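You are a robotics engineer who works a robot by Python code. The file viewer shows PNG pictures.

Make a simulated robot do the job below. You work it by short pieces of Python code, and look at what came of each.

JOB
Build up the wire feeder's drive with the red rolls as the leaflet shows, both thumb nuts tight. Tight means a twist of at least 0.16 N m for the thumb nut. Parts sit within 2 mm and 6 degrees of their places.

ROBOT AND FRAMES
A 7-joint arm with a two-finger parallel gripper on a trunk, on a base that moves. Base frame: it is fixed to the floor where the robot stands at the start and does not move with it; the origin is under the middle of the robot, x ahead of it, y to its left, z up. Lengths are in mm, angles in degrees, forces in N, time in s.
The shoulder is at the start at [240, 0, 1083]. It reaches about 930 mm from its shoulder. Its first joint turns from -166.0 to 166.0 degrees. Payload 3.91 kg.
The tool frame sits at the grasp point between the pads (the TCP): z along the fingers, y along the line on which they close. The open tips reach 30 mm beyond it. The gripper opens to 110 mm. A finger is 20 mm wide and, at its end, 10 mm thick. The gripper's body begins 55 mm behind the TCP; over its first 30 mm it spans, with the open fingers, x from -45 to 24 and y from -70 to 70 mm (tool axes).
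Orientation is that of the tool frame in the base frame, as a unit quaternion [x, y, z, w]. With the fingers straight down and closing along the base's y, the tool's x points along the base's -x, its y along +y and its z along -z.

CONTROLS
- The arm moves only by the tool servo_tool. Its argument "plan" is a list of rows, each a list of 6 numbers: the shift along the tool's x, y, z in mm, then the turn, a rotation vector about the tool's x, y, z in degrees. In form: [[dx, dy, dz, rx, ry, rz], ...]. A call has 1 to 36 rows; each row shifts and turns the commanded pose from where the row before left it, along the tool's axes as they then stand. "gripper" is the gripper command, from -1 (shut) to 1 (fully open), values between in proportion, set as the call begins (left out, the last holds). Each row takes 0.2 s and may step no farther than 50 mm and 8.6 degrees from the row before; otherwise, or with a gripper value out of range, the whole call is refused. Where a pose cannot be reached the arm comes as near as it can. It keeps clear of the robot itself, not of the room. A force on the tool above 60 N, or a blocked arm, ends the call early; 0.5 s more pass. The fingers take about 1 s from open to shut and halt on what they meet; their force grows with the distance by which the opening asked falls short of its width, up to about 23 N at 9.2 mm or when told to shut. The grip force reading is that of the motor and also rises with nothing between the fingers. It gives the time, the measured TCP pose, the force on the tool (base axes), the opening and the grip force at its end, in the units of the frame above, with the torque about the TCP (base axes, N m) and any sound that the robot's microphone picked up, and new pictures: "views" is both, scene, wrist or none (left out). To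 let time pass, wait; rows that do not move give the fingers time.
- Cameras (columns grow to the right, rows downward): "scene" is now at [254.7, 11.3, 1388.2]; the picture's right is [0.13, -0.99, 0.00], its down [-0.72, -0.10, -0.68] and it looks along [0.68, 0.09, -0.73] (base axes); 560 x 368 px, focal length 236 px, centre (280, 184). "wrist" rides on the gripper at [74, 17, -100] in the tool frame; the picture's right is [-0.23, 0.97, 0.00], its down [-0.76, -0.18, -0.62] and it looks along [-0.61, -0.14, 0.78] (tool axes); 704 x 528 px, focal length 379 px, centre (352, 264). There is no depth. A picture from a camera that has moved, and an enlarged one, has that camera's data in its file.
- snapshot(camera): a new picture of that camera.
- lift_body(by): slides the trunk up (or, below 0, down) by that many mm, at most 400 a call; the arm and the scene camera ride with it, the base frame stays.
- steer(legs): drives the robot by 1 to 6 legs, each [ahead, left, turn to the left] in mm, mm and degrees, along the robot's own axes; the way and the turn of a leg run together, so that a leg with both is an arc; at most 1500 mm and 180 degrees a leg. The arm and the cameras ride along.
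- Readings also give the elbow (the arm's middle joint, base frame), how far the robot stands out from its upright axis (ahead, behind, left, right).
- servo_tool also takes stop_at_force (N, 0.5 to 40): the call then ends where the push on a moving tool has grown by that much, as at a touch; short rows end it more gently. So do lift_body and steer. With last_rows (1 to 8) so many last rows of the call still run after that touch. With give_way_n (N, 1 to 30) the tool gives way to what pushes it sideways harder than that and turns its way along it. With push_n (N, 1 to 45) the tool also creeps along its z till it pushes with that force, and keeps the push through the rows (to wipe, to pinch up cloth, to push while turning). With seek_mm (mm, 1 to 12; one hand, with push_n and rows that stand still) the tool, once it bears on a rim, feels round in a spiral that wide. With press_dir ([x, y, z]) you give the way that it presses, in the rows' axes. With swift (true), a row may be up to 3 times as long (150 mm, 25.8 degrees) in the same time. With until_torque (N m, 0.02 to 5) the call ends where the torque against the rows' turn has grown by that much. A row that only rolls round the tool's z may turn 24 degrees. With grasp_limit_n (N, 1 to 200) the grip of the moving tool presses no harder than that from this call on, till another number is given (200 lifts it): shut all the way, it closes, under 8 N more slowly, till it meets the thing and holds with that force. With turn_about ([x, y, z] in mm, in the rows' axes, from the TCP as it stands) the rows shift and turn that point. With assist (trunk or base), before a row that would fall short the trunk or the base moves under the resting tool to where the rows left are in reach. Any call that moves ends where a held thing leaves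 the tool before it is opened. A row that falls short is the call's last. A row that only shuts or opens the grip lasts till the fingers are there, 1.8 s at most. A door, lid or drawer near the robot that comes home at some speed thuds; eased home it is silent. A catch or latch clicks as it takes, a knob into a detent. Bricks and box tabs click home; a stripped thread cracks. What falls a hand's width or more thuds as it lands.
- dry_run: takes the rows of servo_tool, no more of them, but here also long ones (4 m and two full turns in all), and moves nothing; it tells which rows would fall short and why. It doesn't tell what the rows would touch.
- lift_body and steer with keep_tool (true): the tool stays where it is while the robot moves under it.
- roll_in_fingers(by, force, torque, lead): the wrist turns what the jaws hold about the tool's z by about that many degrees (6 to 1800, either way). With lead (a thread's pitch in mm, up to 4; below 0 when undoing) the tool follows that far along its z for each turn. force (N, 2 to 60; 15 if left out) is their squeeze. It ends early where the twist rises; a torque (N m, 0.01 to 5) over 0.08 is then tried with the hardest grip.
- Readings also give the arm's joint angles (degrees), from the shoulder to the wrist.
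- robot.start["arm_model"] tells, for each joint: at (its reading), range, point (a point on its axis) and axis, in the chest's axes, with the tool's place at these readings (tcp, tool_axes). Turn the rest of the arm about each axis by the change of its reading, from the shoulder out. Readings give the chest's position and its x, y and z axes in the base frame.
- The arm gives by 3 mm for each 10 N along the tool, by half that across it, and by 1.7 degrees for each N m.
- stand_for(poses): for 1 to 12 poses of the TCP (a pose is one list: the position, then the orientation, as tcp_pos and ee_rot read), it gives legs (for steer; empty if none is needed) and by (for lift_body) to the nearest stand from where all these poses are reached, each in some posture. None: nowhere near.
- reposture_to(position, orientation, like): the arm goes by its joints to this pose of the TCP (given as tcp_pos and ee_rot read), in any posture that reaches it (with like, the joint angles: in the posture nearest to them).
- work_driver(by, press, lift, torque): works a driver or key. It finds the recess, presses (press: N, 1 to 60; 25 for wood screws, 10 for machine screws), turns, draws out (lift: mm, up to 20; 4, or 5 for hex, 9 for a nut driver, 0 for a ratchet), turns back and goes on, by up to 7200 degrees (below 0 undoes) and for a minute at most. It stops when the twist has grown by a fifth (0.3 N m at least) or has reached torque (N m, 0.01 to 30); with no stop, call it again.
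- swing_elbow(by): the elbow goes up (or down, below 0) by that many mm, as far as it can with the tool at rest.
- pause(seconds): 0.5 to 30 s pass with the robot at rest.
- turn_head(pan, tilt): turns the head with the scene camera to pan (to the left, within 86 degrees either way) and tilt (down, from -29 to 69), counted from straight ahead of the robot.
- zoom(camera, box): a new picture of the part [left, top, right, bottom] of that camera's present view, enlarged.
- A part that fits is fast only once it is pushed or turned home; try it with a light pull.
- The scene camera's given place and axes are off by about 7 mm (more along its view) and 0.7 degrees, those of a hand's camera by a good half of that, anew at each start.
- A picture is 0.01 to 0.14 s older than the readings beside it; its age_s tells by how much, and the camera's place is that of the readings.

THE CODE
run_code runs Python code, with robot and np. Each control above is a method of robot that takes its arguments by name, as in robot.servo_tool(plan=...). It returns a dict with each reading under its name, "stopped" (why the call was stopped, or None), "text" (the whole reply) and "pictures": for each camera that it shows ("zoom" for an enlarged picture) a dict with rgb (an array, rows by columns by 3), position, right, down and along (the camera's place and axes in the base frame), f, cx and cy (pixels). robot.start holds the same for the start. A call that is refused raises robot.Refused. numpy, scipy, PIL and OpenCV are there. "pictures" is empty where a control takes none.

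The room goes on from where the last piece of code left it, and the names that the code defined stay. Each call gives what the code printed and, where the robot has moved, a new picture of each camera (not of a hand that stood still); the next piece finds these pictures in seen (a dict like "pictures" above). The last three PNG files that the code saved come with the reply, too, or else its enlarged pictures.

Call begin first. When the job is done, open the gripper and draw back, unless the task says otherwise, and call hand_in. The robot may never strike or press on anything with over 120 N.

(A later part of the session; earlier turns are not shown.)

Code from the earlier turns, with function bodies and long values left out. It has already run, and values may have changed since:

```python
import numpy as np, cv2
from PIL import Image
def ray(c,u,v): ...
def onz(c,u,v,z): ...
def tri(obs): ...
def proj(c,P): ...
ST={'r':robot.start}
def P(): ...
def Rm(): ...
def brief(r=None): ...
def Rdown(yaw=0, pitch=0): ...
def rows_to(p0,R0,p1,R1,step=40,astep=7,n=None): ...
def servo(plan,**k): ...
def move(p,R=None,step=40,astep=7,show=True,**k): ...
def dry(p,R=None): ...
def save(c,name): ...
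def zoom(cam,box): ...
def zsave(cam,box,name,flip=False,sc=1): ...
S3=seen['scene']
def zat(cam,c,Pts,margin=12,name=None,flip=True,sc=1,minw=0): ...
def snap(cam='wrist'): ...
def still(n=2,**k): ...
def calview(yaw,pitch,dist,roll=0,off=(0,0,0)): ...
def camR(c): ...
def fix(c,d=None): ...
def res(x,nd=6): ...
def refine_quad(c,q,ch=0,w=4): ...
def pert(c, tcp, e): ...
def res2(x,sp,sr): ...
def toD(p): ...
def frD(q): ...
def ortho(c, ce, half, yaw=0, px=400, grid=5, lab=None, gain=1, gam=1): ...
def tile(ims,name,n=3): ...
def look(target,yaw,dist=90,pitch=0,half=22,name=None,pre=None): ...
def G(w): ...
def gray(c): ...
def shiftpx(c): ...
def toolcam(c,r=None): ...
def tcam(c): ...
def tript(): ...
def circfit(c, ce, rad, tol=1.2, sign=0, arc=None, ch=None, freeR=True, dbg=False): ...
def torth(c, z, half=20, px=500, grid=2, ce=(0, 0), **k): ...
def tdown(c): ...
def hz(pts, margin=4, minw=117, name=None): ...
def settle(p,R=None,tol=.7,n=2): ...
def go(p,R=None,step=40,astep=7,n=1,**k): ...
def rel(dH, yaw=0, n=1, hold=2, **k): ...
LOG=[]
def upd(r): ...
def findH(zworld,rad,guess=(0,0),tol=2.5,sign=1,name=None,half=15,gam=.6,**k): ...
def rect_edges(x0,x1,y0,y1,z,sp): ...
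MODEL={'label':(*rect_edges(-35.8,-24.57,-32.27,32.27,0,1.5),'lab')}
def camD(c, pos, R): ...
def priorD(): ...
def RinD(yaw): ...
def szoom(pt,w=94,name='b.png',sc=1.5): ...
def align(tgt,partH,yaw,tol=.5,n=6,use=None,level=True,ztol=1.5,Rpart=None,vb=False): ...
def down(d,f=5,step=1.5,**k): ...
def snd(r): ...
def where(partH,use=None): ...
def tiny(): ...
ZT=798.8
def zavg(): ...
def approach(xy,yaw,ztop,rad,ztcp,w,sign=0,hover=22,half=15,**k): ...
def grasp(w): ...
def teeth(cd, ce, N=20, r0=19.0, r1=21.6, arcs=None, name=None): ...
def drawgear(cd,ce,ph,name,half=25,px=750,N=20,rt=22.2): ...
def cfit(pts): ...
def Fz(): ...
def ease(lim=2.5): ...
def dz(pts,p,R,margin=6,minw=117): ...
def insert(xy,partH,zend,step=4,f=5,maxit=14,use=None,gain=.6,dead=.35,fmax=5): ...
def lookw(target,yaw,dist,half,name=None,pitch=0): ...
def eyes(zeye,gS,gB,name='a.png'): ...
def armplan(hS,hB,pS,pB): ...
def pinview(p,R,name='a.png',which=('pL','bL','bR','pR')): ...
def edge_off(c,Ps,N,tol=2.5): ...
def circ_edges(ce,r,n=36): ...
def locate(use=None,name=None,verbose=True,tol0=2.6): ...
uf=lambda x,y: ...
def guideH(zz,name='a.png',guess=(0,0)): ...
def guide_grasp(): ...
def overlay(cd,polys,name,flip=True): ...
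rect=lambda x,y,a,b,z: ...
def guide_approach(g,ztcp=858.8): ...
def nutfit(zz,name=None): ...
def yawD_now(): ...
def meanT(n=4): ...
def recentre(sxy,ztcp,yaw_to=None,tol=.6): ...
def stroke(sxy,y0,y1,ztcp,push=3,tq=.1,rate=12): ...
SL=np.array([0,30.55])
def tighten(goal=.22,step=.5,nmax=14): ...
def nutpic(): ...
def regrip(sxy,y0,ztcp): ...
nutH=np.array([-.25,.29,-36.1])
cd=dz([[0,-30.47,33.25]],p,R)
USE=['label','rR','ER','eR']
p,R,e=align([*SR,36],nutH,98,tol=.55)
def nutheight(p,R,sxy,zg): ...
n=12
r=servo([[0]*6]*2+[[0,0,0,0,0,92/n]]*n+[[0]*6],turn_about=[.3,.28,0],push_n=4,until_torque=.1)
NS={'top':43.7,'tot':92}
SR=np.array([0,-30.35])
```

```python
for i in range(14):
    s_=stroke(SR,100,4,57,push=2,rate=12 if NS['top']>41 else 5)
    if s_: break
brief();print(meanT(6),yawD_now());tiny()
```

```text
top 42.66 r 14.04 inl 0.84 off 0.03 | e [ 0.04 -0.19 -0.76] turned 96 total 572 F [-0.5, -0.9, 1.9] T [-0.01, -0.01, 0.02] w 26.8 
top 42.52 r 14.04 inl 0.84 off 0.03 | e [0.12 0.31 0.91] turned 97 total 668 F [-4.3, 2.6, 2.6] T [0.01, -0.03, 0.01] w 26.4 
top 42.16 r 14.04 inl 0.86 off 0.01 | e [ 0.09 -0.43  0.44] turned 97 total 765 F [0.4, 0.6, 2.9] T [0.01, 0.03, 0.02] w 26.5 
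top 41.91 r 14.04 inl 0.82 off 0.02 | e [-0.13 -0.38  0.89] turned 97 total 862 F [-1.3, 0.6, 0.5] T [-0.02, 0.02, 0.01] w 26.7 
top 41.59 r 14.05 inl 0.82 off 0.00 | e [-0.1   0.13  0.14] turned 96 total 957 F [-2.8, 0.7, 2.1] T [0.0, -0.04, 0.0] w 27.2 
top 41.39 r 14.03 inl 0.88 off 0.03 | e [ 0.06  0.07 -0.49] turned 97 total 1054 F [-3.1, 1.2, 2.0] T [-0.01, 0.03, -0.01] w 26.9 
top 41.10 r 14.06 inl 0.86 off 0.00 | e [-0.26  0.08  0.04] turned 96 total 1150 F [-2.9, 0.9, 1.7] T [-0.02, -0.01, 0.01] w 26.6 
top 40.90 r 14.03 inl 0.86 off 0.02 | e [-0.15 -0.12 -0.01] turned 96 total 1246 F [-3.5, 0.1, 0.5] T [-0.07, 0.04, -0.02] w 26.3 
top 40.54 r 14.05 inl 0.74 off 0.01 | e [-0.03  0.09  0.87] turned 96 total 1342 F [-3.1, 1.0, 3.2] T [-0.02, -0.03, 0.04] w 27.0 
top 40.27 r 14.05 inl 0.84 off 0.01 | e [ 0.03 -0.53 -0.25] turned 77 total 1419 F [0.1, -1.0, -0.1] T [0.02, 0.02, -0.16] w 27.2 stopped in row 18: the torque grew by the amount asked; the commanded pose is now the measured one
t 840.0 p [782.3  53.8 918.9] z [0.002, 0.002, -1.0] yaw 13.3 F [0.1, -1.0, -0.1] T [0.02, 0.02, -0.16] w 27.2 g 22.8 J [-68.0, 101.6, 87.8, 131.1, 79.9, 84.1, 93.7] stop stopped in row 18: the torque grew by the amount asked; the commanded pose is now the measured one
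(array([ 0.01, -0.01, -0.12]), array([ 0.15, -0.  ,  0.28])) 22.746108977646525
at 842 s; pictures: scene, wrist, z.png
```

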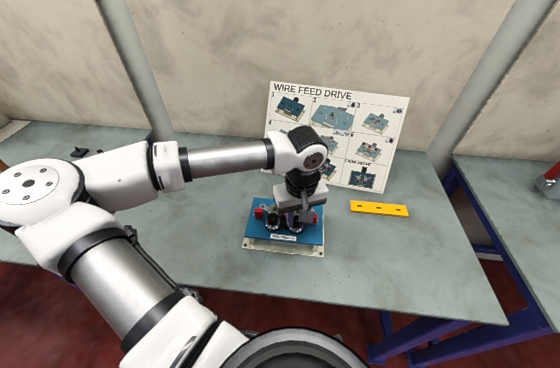

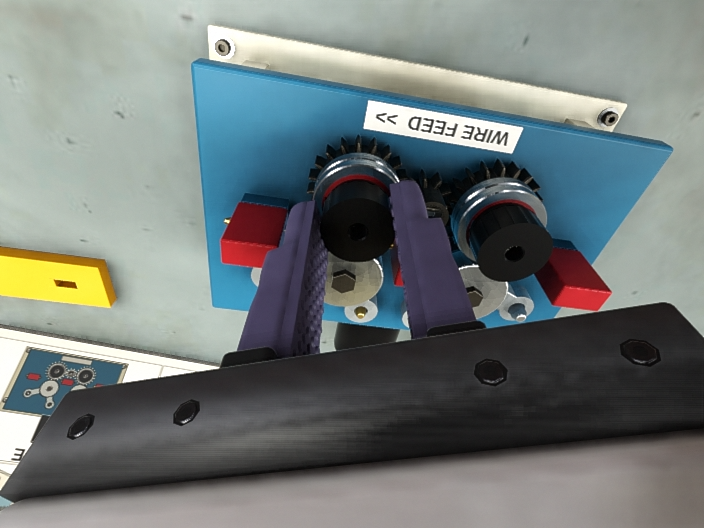

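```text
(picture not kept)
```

```python
T0=regrip(SR,68,56.5)
a1=nutpic()
tighten(goal=.23,step=1.,nmax=18)
T,F=meanT(10);print('held twist',T.round(3),F)
a2=nutpic();tile([a1,a2],'a.png',2)
```

```text
top 40.09 r 14.05 inl 0.82 off 0.09 [-0.15 -0.38 -0.76]
bias [-0.   -0.02 -0.01] [ 0.09  0.04 -0.19]
t 848.6 p [782.3  53.7 919. ] z [0.003, 0.004, -1.0] yaw 58.6 F [-0.7, 0.7, -0.2] T [0.01, 0.04, 0.0] w 26.2 g 23.1 J [-68.0, 105.2, 89.5, 131.0, 78.1, 80.7, 49.2] stop None
yaw 67.2 J7 49.8 T [ 0.02 -0.04  0.1 ] F [-0.4   0.   -0.08] w 26.2 
yaw 66.4 J7 50.5 T [ 0.01 -0.02  0.12] F [-0.02 -0.06  0.44] w 26.2 
yaw 65.4 J7 51.6 T [ 0.01 -0.01  0.13] F [ 0.06 -0.3   0.  ] w 26.2 
yaw 64.5 J7 52.4 T [0.03 0.01 0.12] F [ 0.16 -0.02  0.18] w 26.2 
yaw 63.5 J7 53.4 T [-0.02 -0.01  0.14] F [-0.46 -0.46 -0.12] w 26.2 
yaw 62.4 J7 54.5 T [-0.01 -0.01  0.16] F [-0.38 -0.32 -0.2 ] w 26.2 
yaw 61.3 J7 55.5 T [-0.03 -0.05  0.18] F [-0.52 -0.04 -0.08] w 26.2 
yaw 60.4 J7 56.4 T [-0.01  0.01  0.2 ] F [0.1  0.24 2.7 ] w 26.2 
yaw 59.4 J7 57.4 T [-0.06 -0.02  0.17] F [-0.2   0.    0.02] w 26.2 
yaw 58.6 J7 58.3 T [-0.    0.01  0.2 ] F [ 0.18 -0.42 -0.1 ] w 26.2 
yaw 57.6 J7 59.2 T [-0.01  0.01  0.24] F [-0.1  -0.34  0.42] w 26.2 
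held twist [0.   0.   0.22] [ 0.04 -0.37  0.  ]
at 876 s; pictures: scene, wrist, a.png
```

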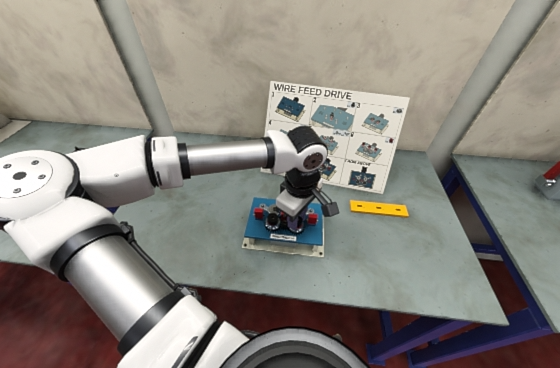

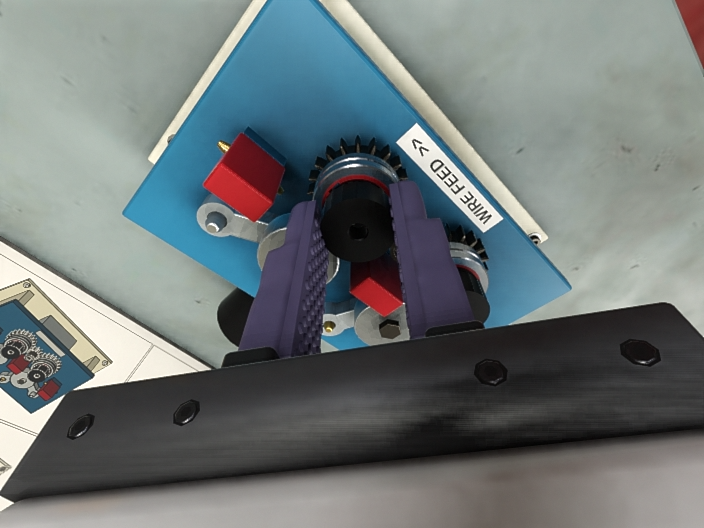

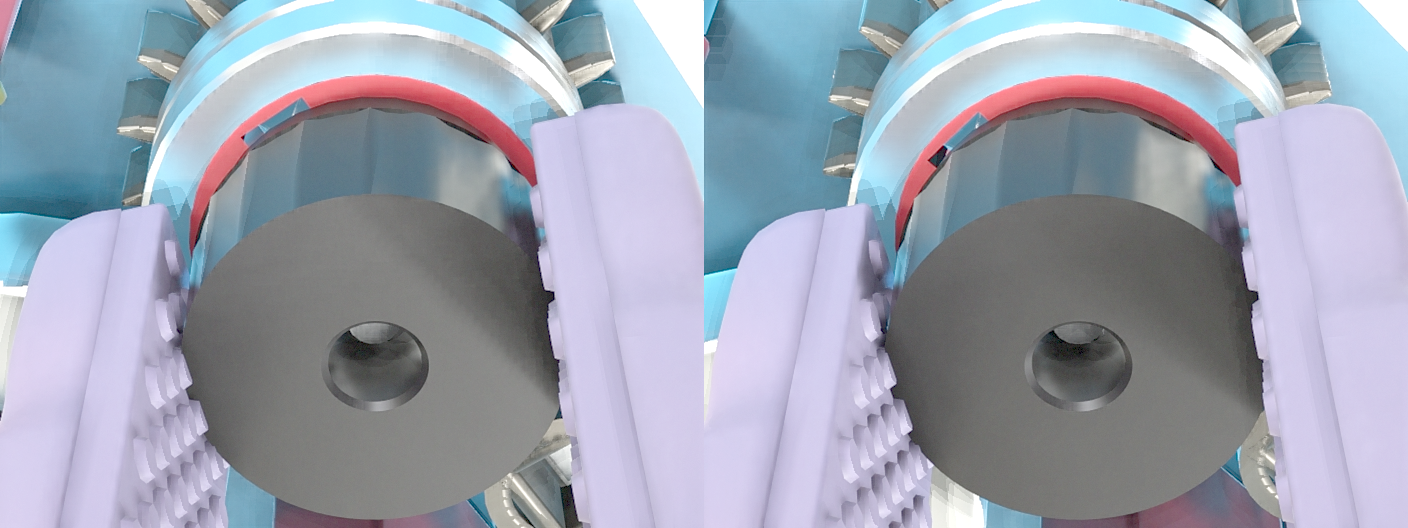

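```python
tighten(goal=.26,step=1.,nmax=2)
T,F=meanT(10);print('held twist',T.round(3),F)
servo([[0]*6]*2,gripper=G(34));brief()
rel([0,0,25],n=4);rel([0,0,35],n=3);brief()
servo([[0]*6],gripper=1)
go(frD([25,0,125]),RinD(0),n=0)
USE=['label','ER','eR','EL']
p,R=locate();c1=dz([[-25,95,0],[-25,-95,0],[85,90,20],[85,-90,20]],p,R,margin=0)
overlay(c1,[],'a.png')
szoom(frD([25,0,15]),name='b.png',sc=1.7)
FV=[(p,R,{nm:dz([g],p,R,minw=117) for nm,g in dict(gL=[19.3,70.5,25],gM=[19.3,0,25],gR=[19.3,-70.5,25],nL=[0,30.5,30],nR=[0,-30.5,30],pin=[0,0,15]).items()})]
```

```text
yaw 56.6 J7 60.3 T [-0.04 -0.01  0.22] F [-0.2   0.02  0.16] w 26.2 
yaw 55.4 J7 61.2 T [ 0.02 -0.01  0.19] F [ 0.08 -0.1  -0.1 ] w 26.1 
held twist [ 0.03 -0.02  0.14] [-0.06  0.25  0.08]
t 884.2 p [782.2  53.9 919. ] z [0.006, -0.004, -1.0] yaw 46.1 F [-0.3, 0.5, -0.1] T [-0.01, -0.05, 0.02] w 34.5 g 0.0 J [-68.3, 104.0, 88.9, 131.3, 78.8, 81.4, 61.5] stop None
t 886.6 p [781.5  55.6 975.8] z [0.006, -0.004, -1.0] yaw 46.1 F [0.2, 0.1, 0.0] T [0.01, 0.02, 0.01] w 34.5 g 0.1 J [-69.8, 107.4, 80.4, 129.3, 70.8, 85.9, 63.5] stop None
t 890.4 p [812.8  79.  988.8] z [-0.002, 0.004, -1.0] yaw -9.5 F [0.3, -0.5, -0.6] T [-0.02, -0.01, 0.0] w 109.5 g 0.1 J [-69.1, 100.4, 77.1, 123.3, 74.1, 95.1, 123.2] stop None
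  loc [ 26.41  -1.92 128.03] yaw -0.17 lean [ 0.3  -0.08] corr [-0.49 -1.03  0.25 -0.14  0.17  0.04] {'label': 97, 'ER': 39, 'eR': 35, 'EL': 39} rms 0.08
at 890 s; pictures: scene, wrist, a.png, b.png
```

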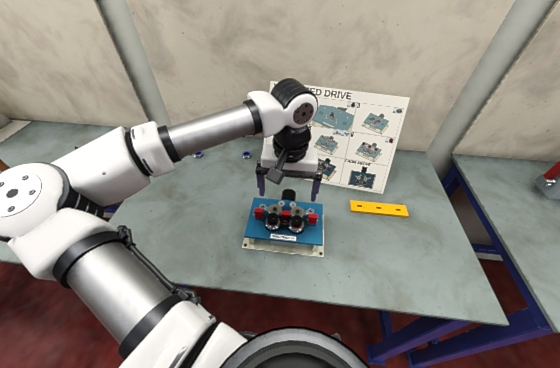

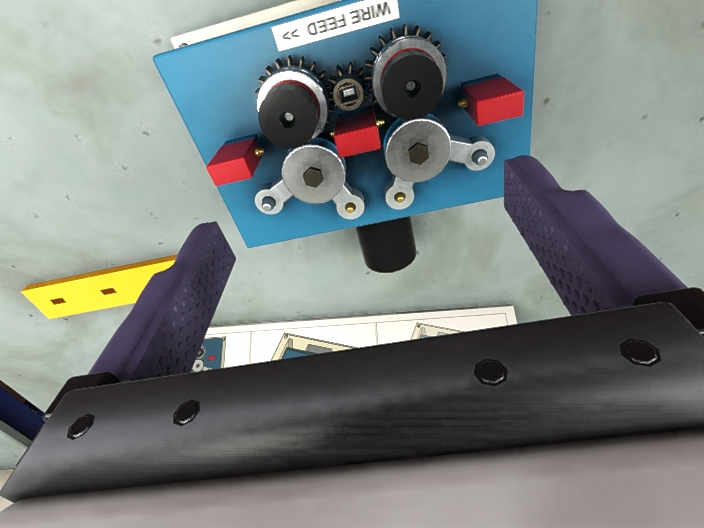

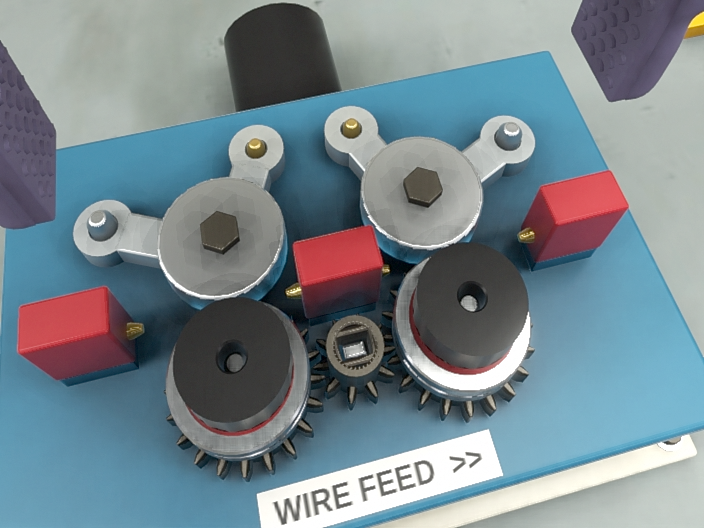

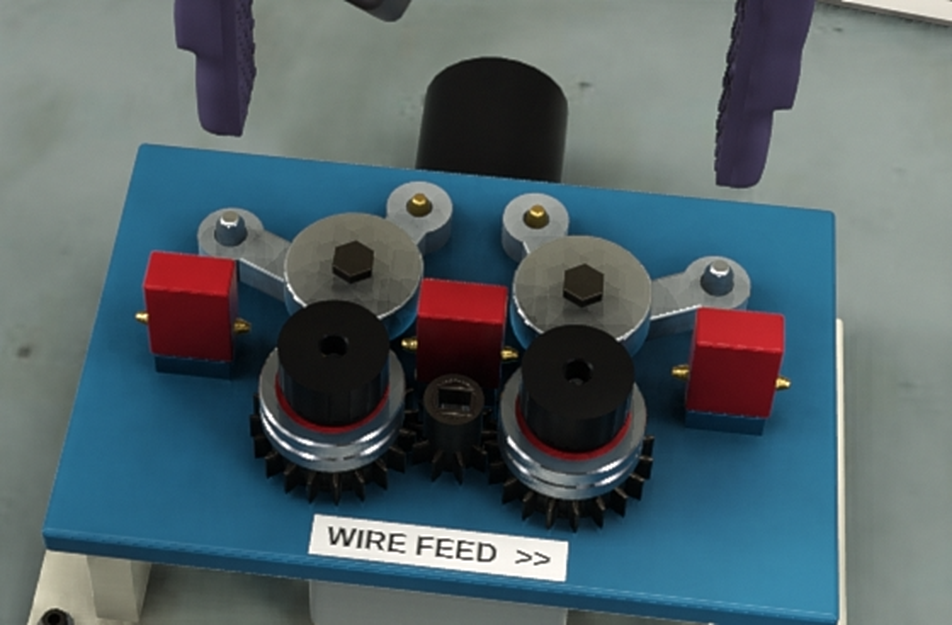

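```python
known=('time_s','tcp_pos','ee_rot','contact_force','ft_torque','width','grasp_force','joint','elbow','trunk','robot x','stands','chest','head','at ','mean force','stopped in row')
seenl={}
for l in LOG:
    for s_ in l['text'].split('\n'):
        if not s_.startswith(known): seenl.setdefault(s_,[]).append(l['time_s'])
print({k:v[:5] for k,v in seenl.items()})
print([(l['time_s'],l['ft_torque'][2],l['width']) for l in LOG if 872<l['time_s']<885])
servo([[0]*6],gripper=G(34))
go(frD([*SR,100]),RinD(86),n=0)
USE=['label','rR','ER','eR']
p,R,e=align([*SR,48],np.array([0,.27,-30]),86,tol=1.)
p,R,e=align([*SR,26.5],np.array([0,.27,-30]),86,tol=.6)
NS['top']=40.05
T0=regrip(SR,86,56.5)
a1=nutpic();Image.fromarray(a1).save('a.png')
```

```text
{'heard: snap': [405.4, 452.4, 492.9]}
[(872.1, 0.24, 26.2), (872.4, 0.28, 26.2), (872.7, 0.25, 26.2), (873.0, 0.21, 26.2), (873.3, 0.23, 26.2), (873.6, 0.19, 26.2), (873.9, 0.17, 26.2), (874.2, 0.19, 26.2), (874.5, 0.24, 26.2), (874.8, 0.25, 26.2), (875.1, 0.24, 26.2), (875.4, 0.21, 26.2), (875.7, 0.27, 26.2), (876.0, 0.23, 26.2), (876.7, 0.26, 26.2), (877.0, 0.26, 26.2), (877.3, 0.19, 26.2), (877.6, 0.18, 26.2), (877.9, 0.19, 26.2), (878.2, 0.26, 26.2), (878.9, 0.27, 26.1), (879.2, 0.24, 26.1), (879.5, 0.18, 26.1), (879.8, 0.19, 26.1), (880.1, 0.16, 26.1), (880.4, 0.16, 26.1), (880.7, 0.11, 26.1), (881.0, 0.13, 26.1), (881.3, 0.12, 26.1), (881.6, 0.12, 26.1), (881.9, 0.16, 26.1), (882.2, 0.14, 26.1), (882.5, 0.16, 26.1), (882.8, 0.16, 26.1), (883.1, 0.15, 26.1), (883.4, 0.14, 26.1), (884.2, 0.02, 34.5)]
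t 895.4 p [780.4  53.1 960.3] z [-0.004, 0.002, -1.0] yaw 76.8 F [-0.6, -0.6, -0.4] T [0.0, 0.0, -0.01] w 33.6 g 0.0 J [-69.1, 107.2, 82.7, 129.9, 72.1, 84.6, 32.1] stop None
  loc [ -1.43 -31.16 100.26] yaw 86.21 lean [0.09 0.06] corr [-0.56  0.53  0.98 -0.13 -0.15  0.07] {'label': 56, 'rR': 27, 'ER': 39, 'eR': 39} rms 0.06
  err [  1.75   0.82 -22.26] ang [-0.09 -0.06 -0.21]
  err [ 0.41  0.58 -0.6 ] ang [-0.1  -0.03 -0.18]
  loc [ -0.09 -30.94  78.6 ] yaw 86.18 lean [0.11 0.03] corr [-1.24  1.33  1.32 -0.1  -0.14  0.11] {'label': 54, 'rR': 25, 'ER': 39, 'eR': 39} rms 0.06
  err [  0.42   0.58 -22.1 ] ang [-0.1  -0.04 -0.18]
  err [0.53 0.3  0.17] ang [-0.08 -0.05 -0.17]
  err [-0.34 -0.88  0.18] ang [-0.07 -0.07 -0.18]
  err [0.54 0.32 0.11] ang [-0.07 -0.04 -0.18]
  err [0.54 0.27 0.15] ang [-0.08 -0.07 -0.18]
  err [-0.44  0.13  0.17] ang [-0.08 -0.03 -0.18]
top 40.08 r 14.07 inl 0.76 off 0.00 [-0.45  0.15  1.17]
bias [ 0.01  0.   -0.  ] [ 0.56  0.18 -0.01]
t 908.1 p [782.6  53.6 917.6] z [-0.004, 0.002, -1.0] yaw 76.8 F [-2.4, 0.4, 0.2] T [0.03, 0.05, 0.03] w 26.2 g 23.5 J [-67.9, 104.5, 89.3, 130.9, 78.3, 81.2, 31.0] stop None
at 908 s; pictures: scene, wrist, a.png
```

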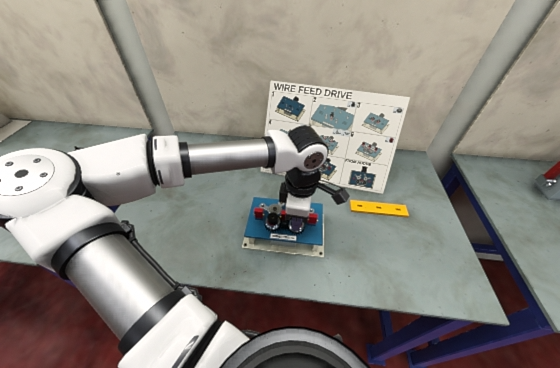

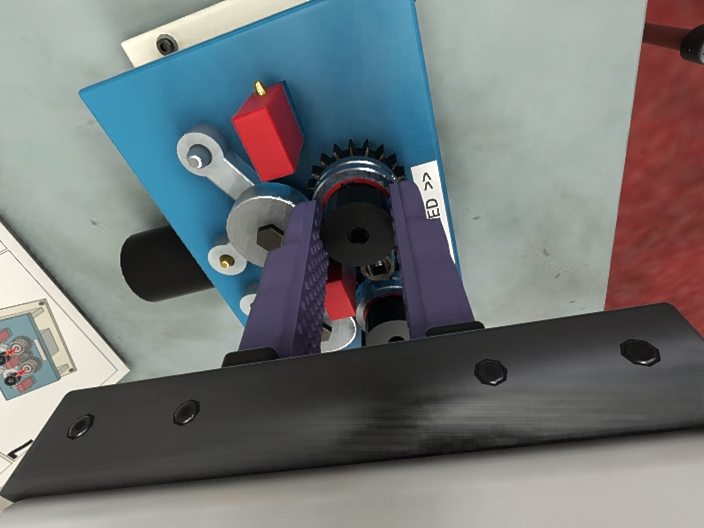

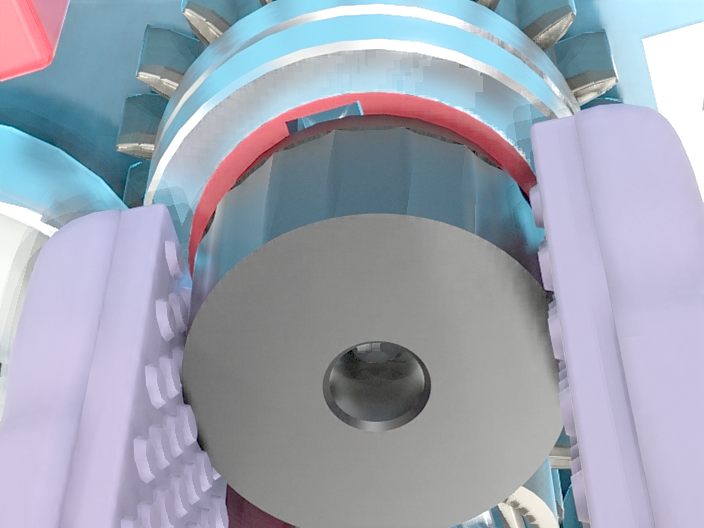

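```python
for i in range(6):
    r=servo([[0,0,0,0,0,.5]]+[[0]*6]);t0=r['ft_torque'][2]
    ts=[still(1)['ft_torque'][2] for k in range(4)]
    print('yaw %.1f'%yawD_now(),t0,ts,'mean %.3f'%np.mean([t0]+ts),'F',ST['r']['contact_force'],'w',ST['r']['width'],[s_ for l in LOG[-5:] for s_ in l['text'].split('\n') if 'heard' in s_])
    if np.mean([t0]+ts)>.235: break
a2=nutpic();tile([a1,a2],'a.png',2)
```

```text
yaw 85.9 0.21 [0.2, 0.23, 0.2, 0.22] mean 0.212 F [-0.9, -0.6, -0.4] w 26.2 []
yaw 85.3 0.3 [0.25, 0.22, 0.26, 0.26] mean 0.258 F [-0.5, -0.3, 0.3] w 26.2 []
at 912 s; pictures: scene, wrist, a.png
```

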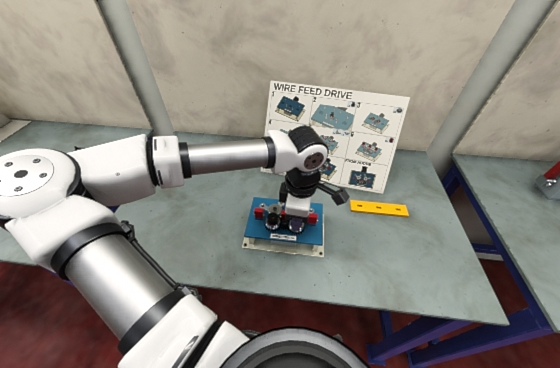

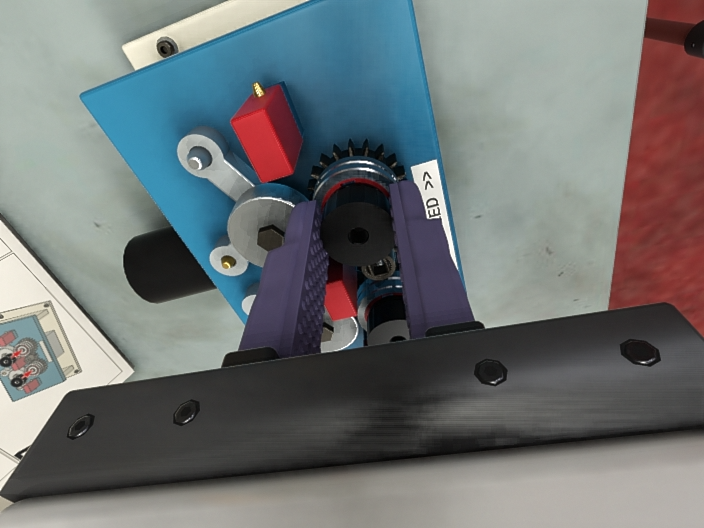

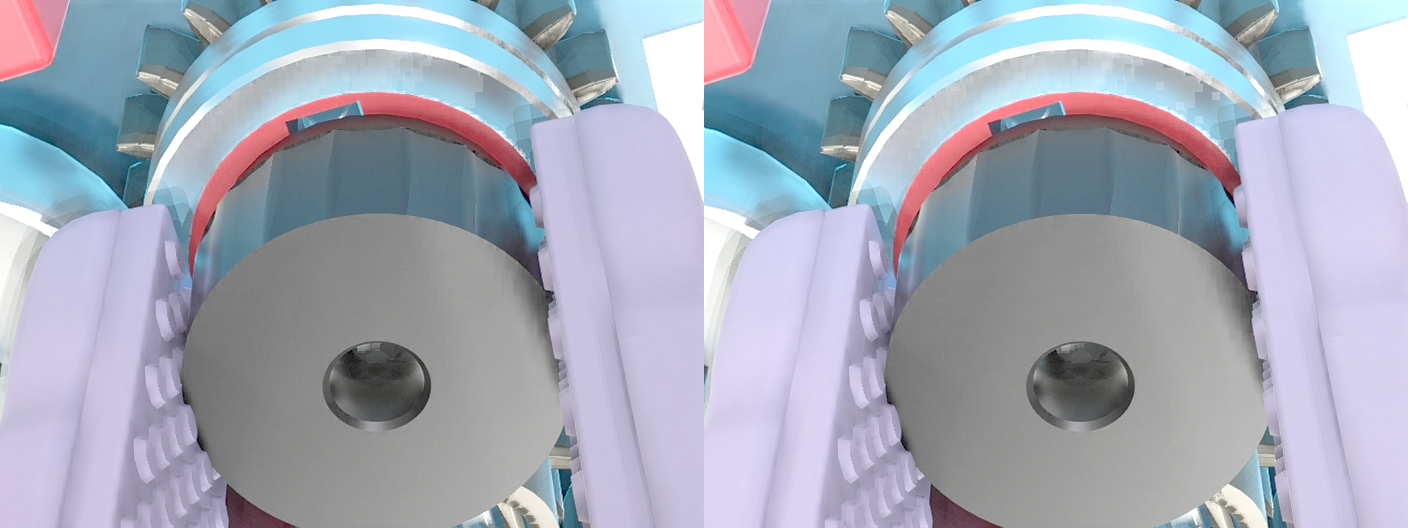

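```python
servo([[0]*6]*2,gripper=G(34));brief()
rel([0,0,25],n=4);rel([0,0,40],n=3)
servo([[0]*6],gripper=1)
go(frD([25,0,135]),RinD(0),n=0)
USE=['label','ER','eR','EL']
p,R=locate()
for nm,s_ in(('left',SL),('right',SR)): print(nm,'nut top',nutheight(p,R,s_,40))
c1=dz([[-25,95,0],[-25,-95,0],[85,90,20],[85,-90,20]],p,R,margin=0)
im=overlay(c1,[(rect(19.3,y,5.6,10.8,37.4),(0,255,0)) for y in(70.5,0,-70.5)],None);Image.fromarray(im).resize((1056,792),Image.LANCZOS).save('a.png')
go([730,-20,1090],Rdown(-10),n=0)
c=snap('scene');zsave('scene',[160,120,440,304],'b.png',False,1.7)
print('blue rolls at start',onz(S3,196,153,ZT+12),onz(S3,243,153,ZT+12),'holder',onz(S3,403,212,ZT+12))
print([s_ for l in LOG if l['time_s']>900 for s_ in l['text'].split('\n') if 'heard' in s_], 'max force',max(np.linalg.norm(l['contact_force']) for l in LOG))
```

```text
t 912.5 p [782.   54.1 916.6] z [-0.003, 0.0, -1.0] yaw 75.5 F [0.1, 0.8, 1.2] T [0.01, 0.0, 0.01] w 34.4 g 0.1 J [-68.0, 104.4, 89.2, 131.1, 78.5, 81.2, 32.1] stop None
t 919.6 p [811.4  79.3 996.3] z [-0.002, 0.002, -1.0] yaw -9.2 F [-0.2, -0.7, 0.5] T [0.01, -0.02, 0.01] w 110.1 g 0.0 J [-68.6, 97.7, 74.3, 123.1, 74.7, 98.8, 122.3] stop None
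  loc [ 25.43  -0.66 135.37] yaw 0.11 lean [ 0.23 -0.02] corr [-0.05  0.16  0.09 -0.08  0.11 -0.02] {'label': 101, 'ER': 39, 'eR': 35, 'EL': 39} rms 0.07
left nut top (np.float64(40.26832469532221), np.float64(14.06), 0.83, 0.0008683191954877164)
right nut top (np.float64(40.46241959657539), np.float64(14.04), 0.63, 0.07206930331362753)
t 921.4 p [ 730.3  -20.2 1089.1] z [0.002, -0.002, -1.0] yaw -10.1 F [-0.2, -0.4, -0.6] T [0.01, -0.04, 0.0] w 110.1 g 0.0 J [-57.7, 110.4, 62.6, 125.6, 57.3, 98.3, 104.5] stop None
blue rolls at start [1153.92  394.26  810.8 ] [1146.44  214.19  810.8 ] holder [ 846.11 -287.43  810.8 ]
[] max force 12.60634760745554
at 921 s; pictures: scene, wrist, a.png, b.png
```

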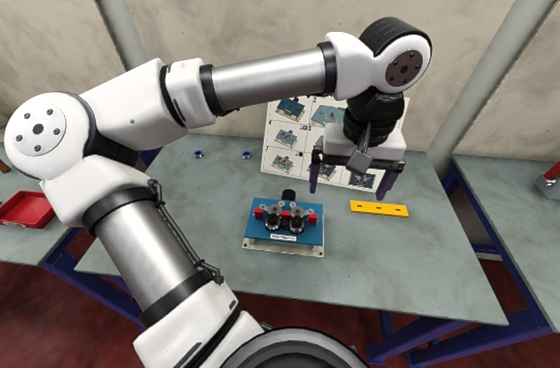

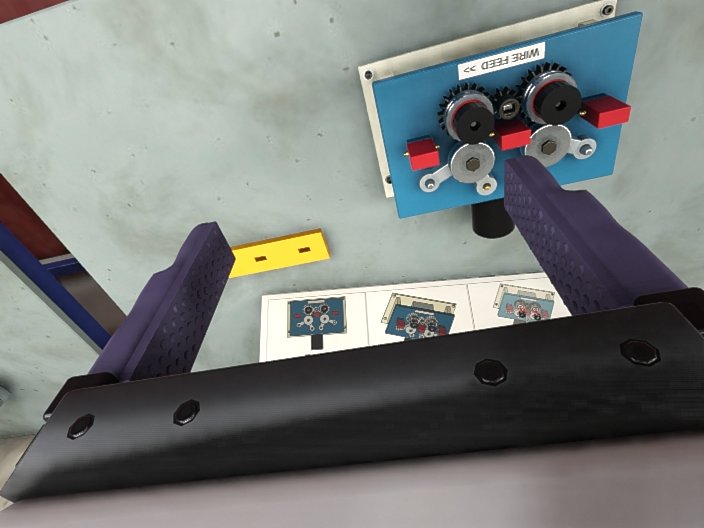

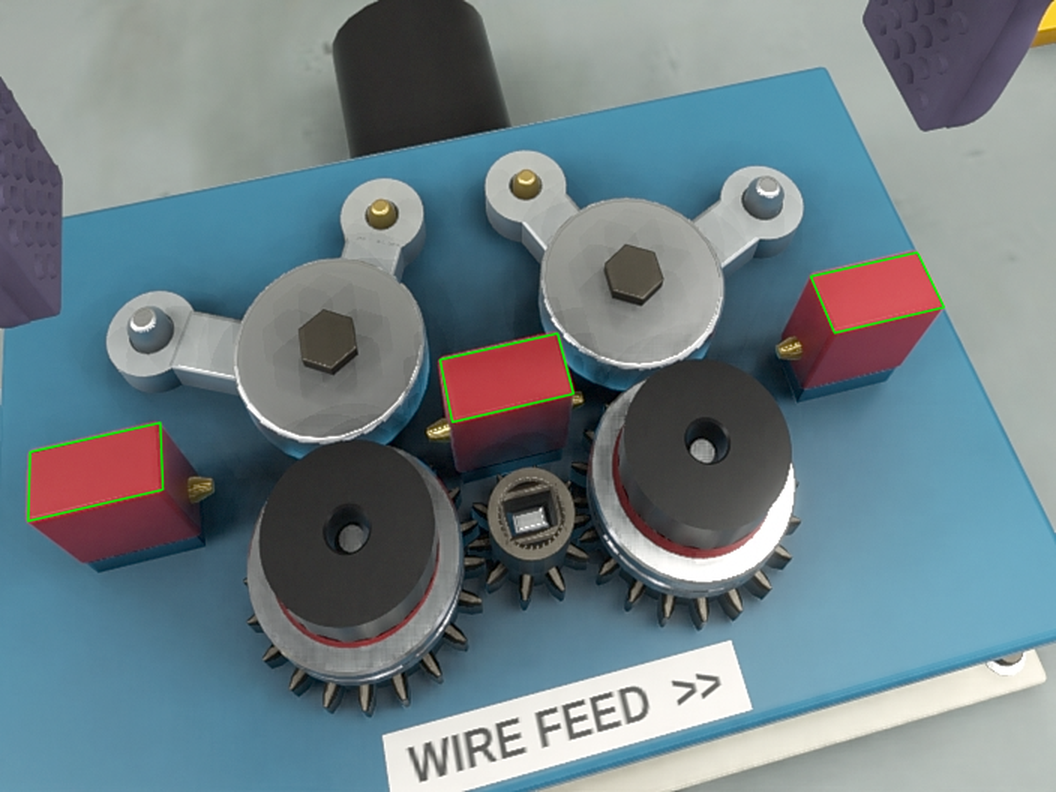

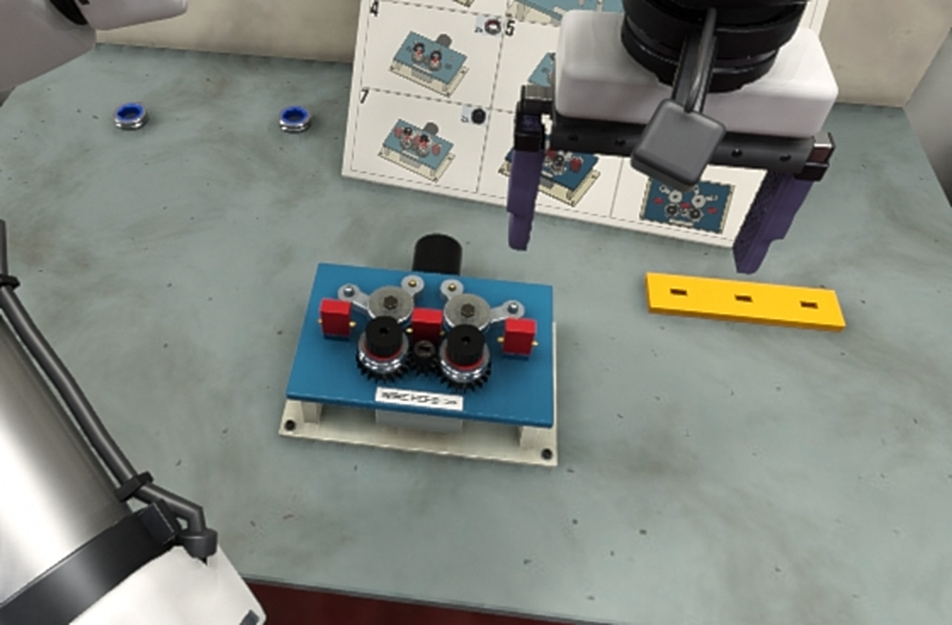

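Request:
hand_in()

```text
Handed in.
```

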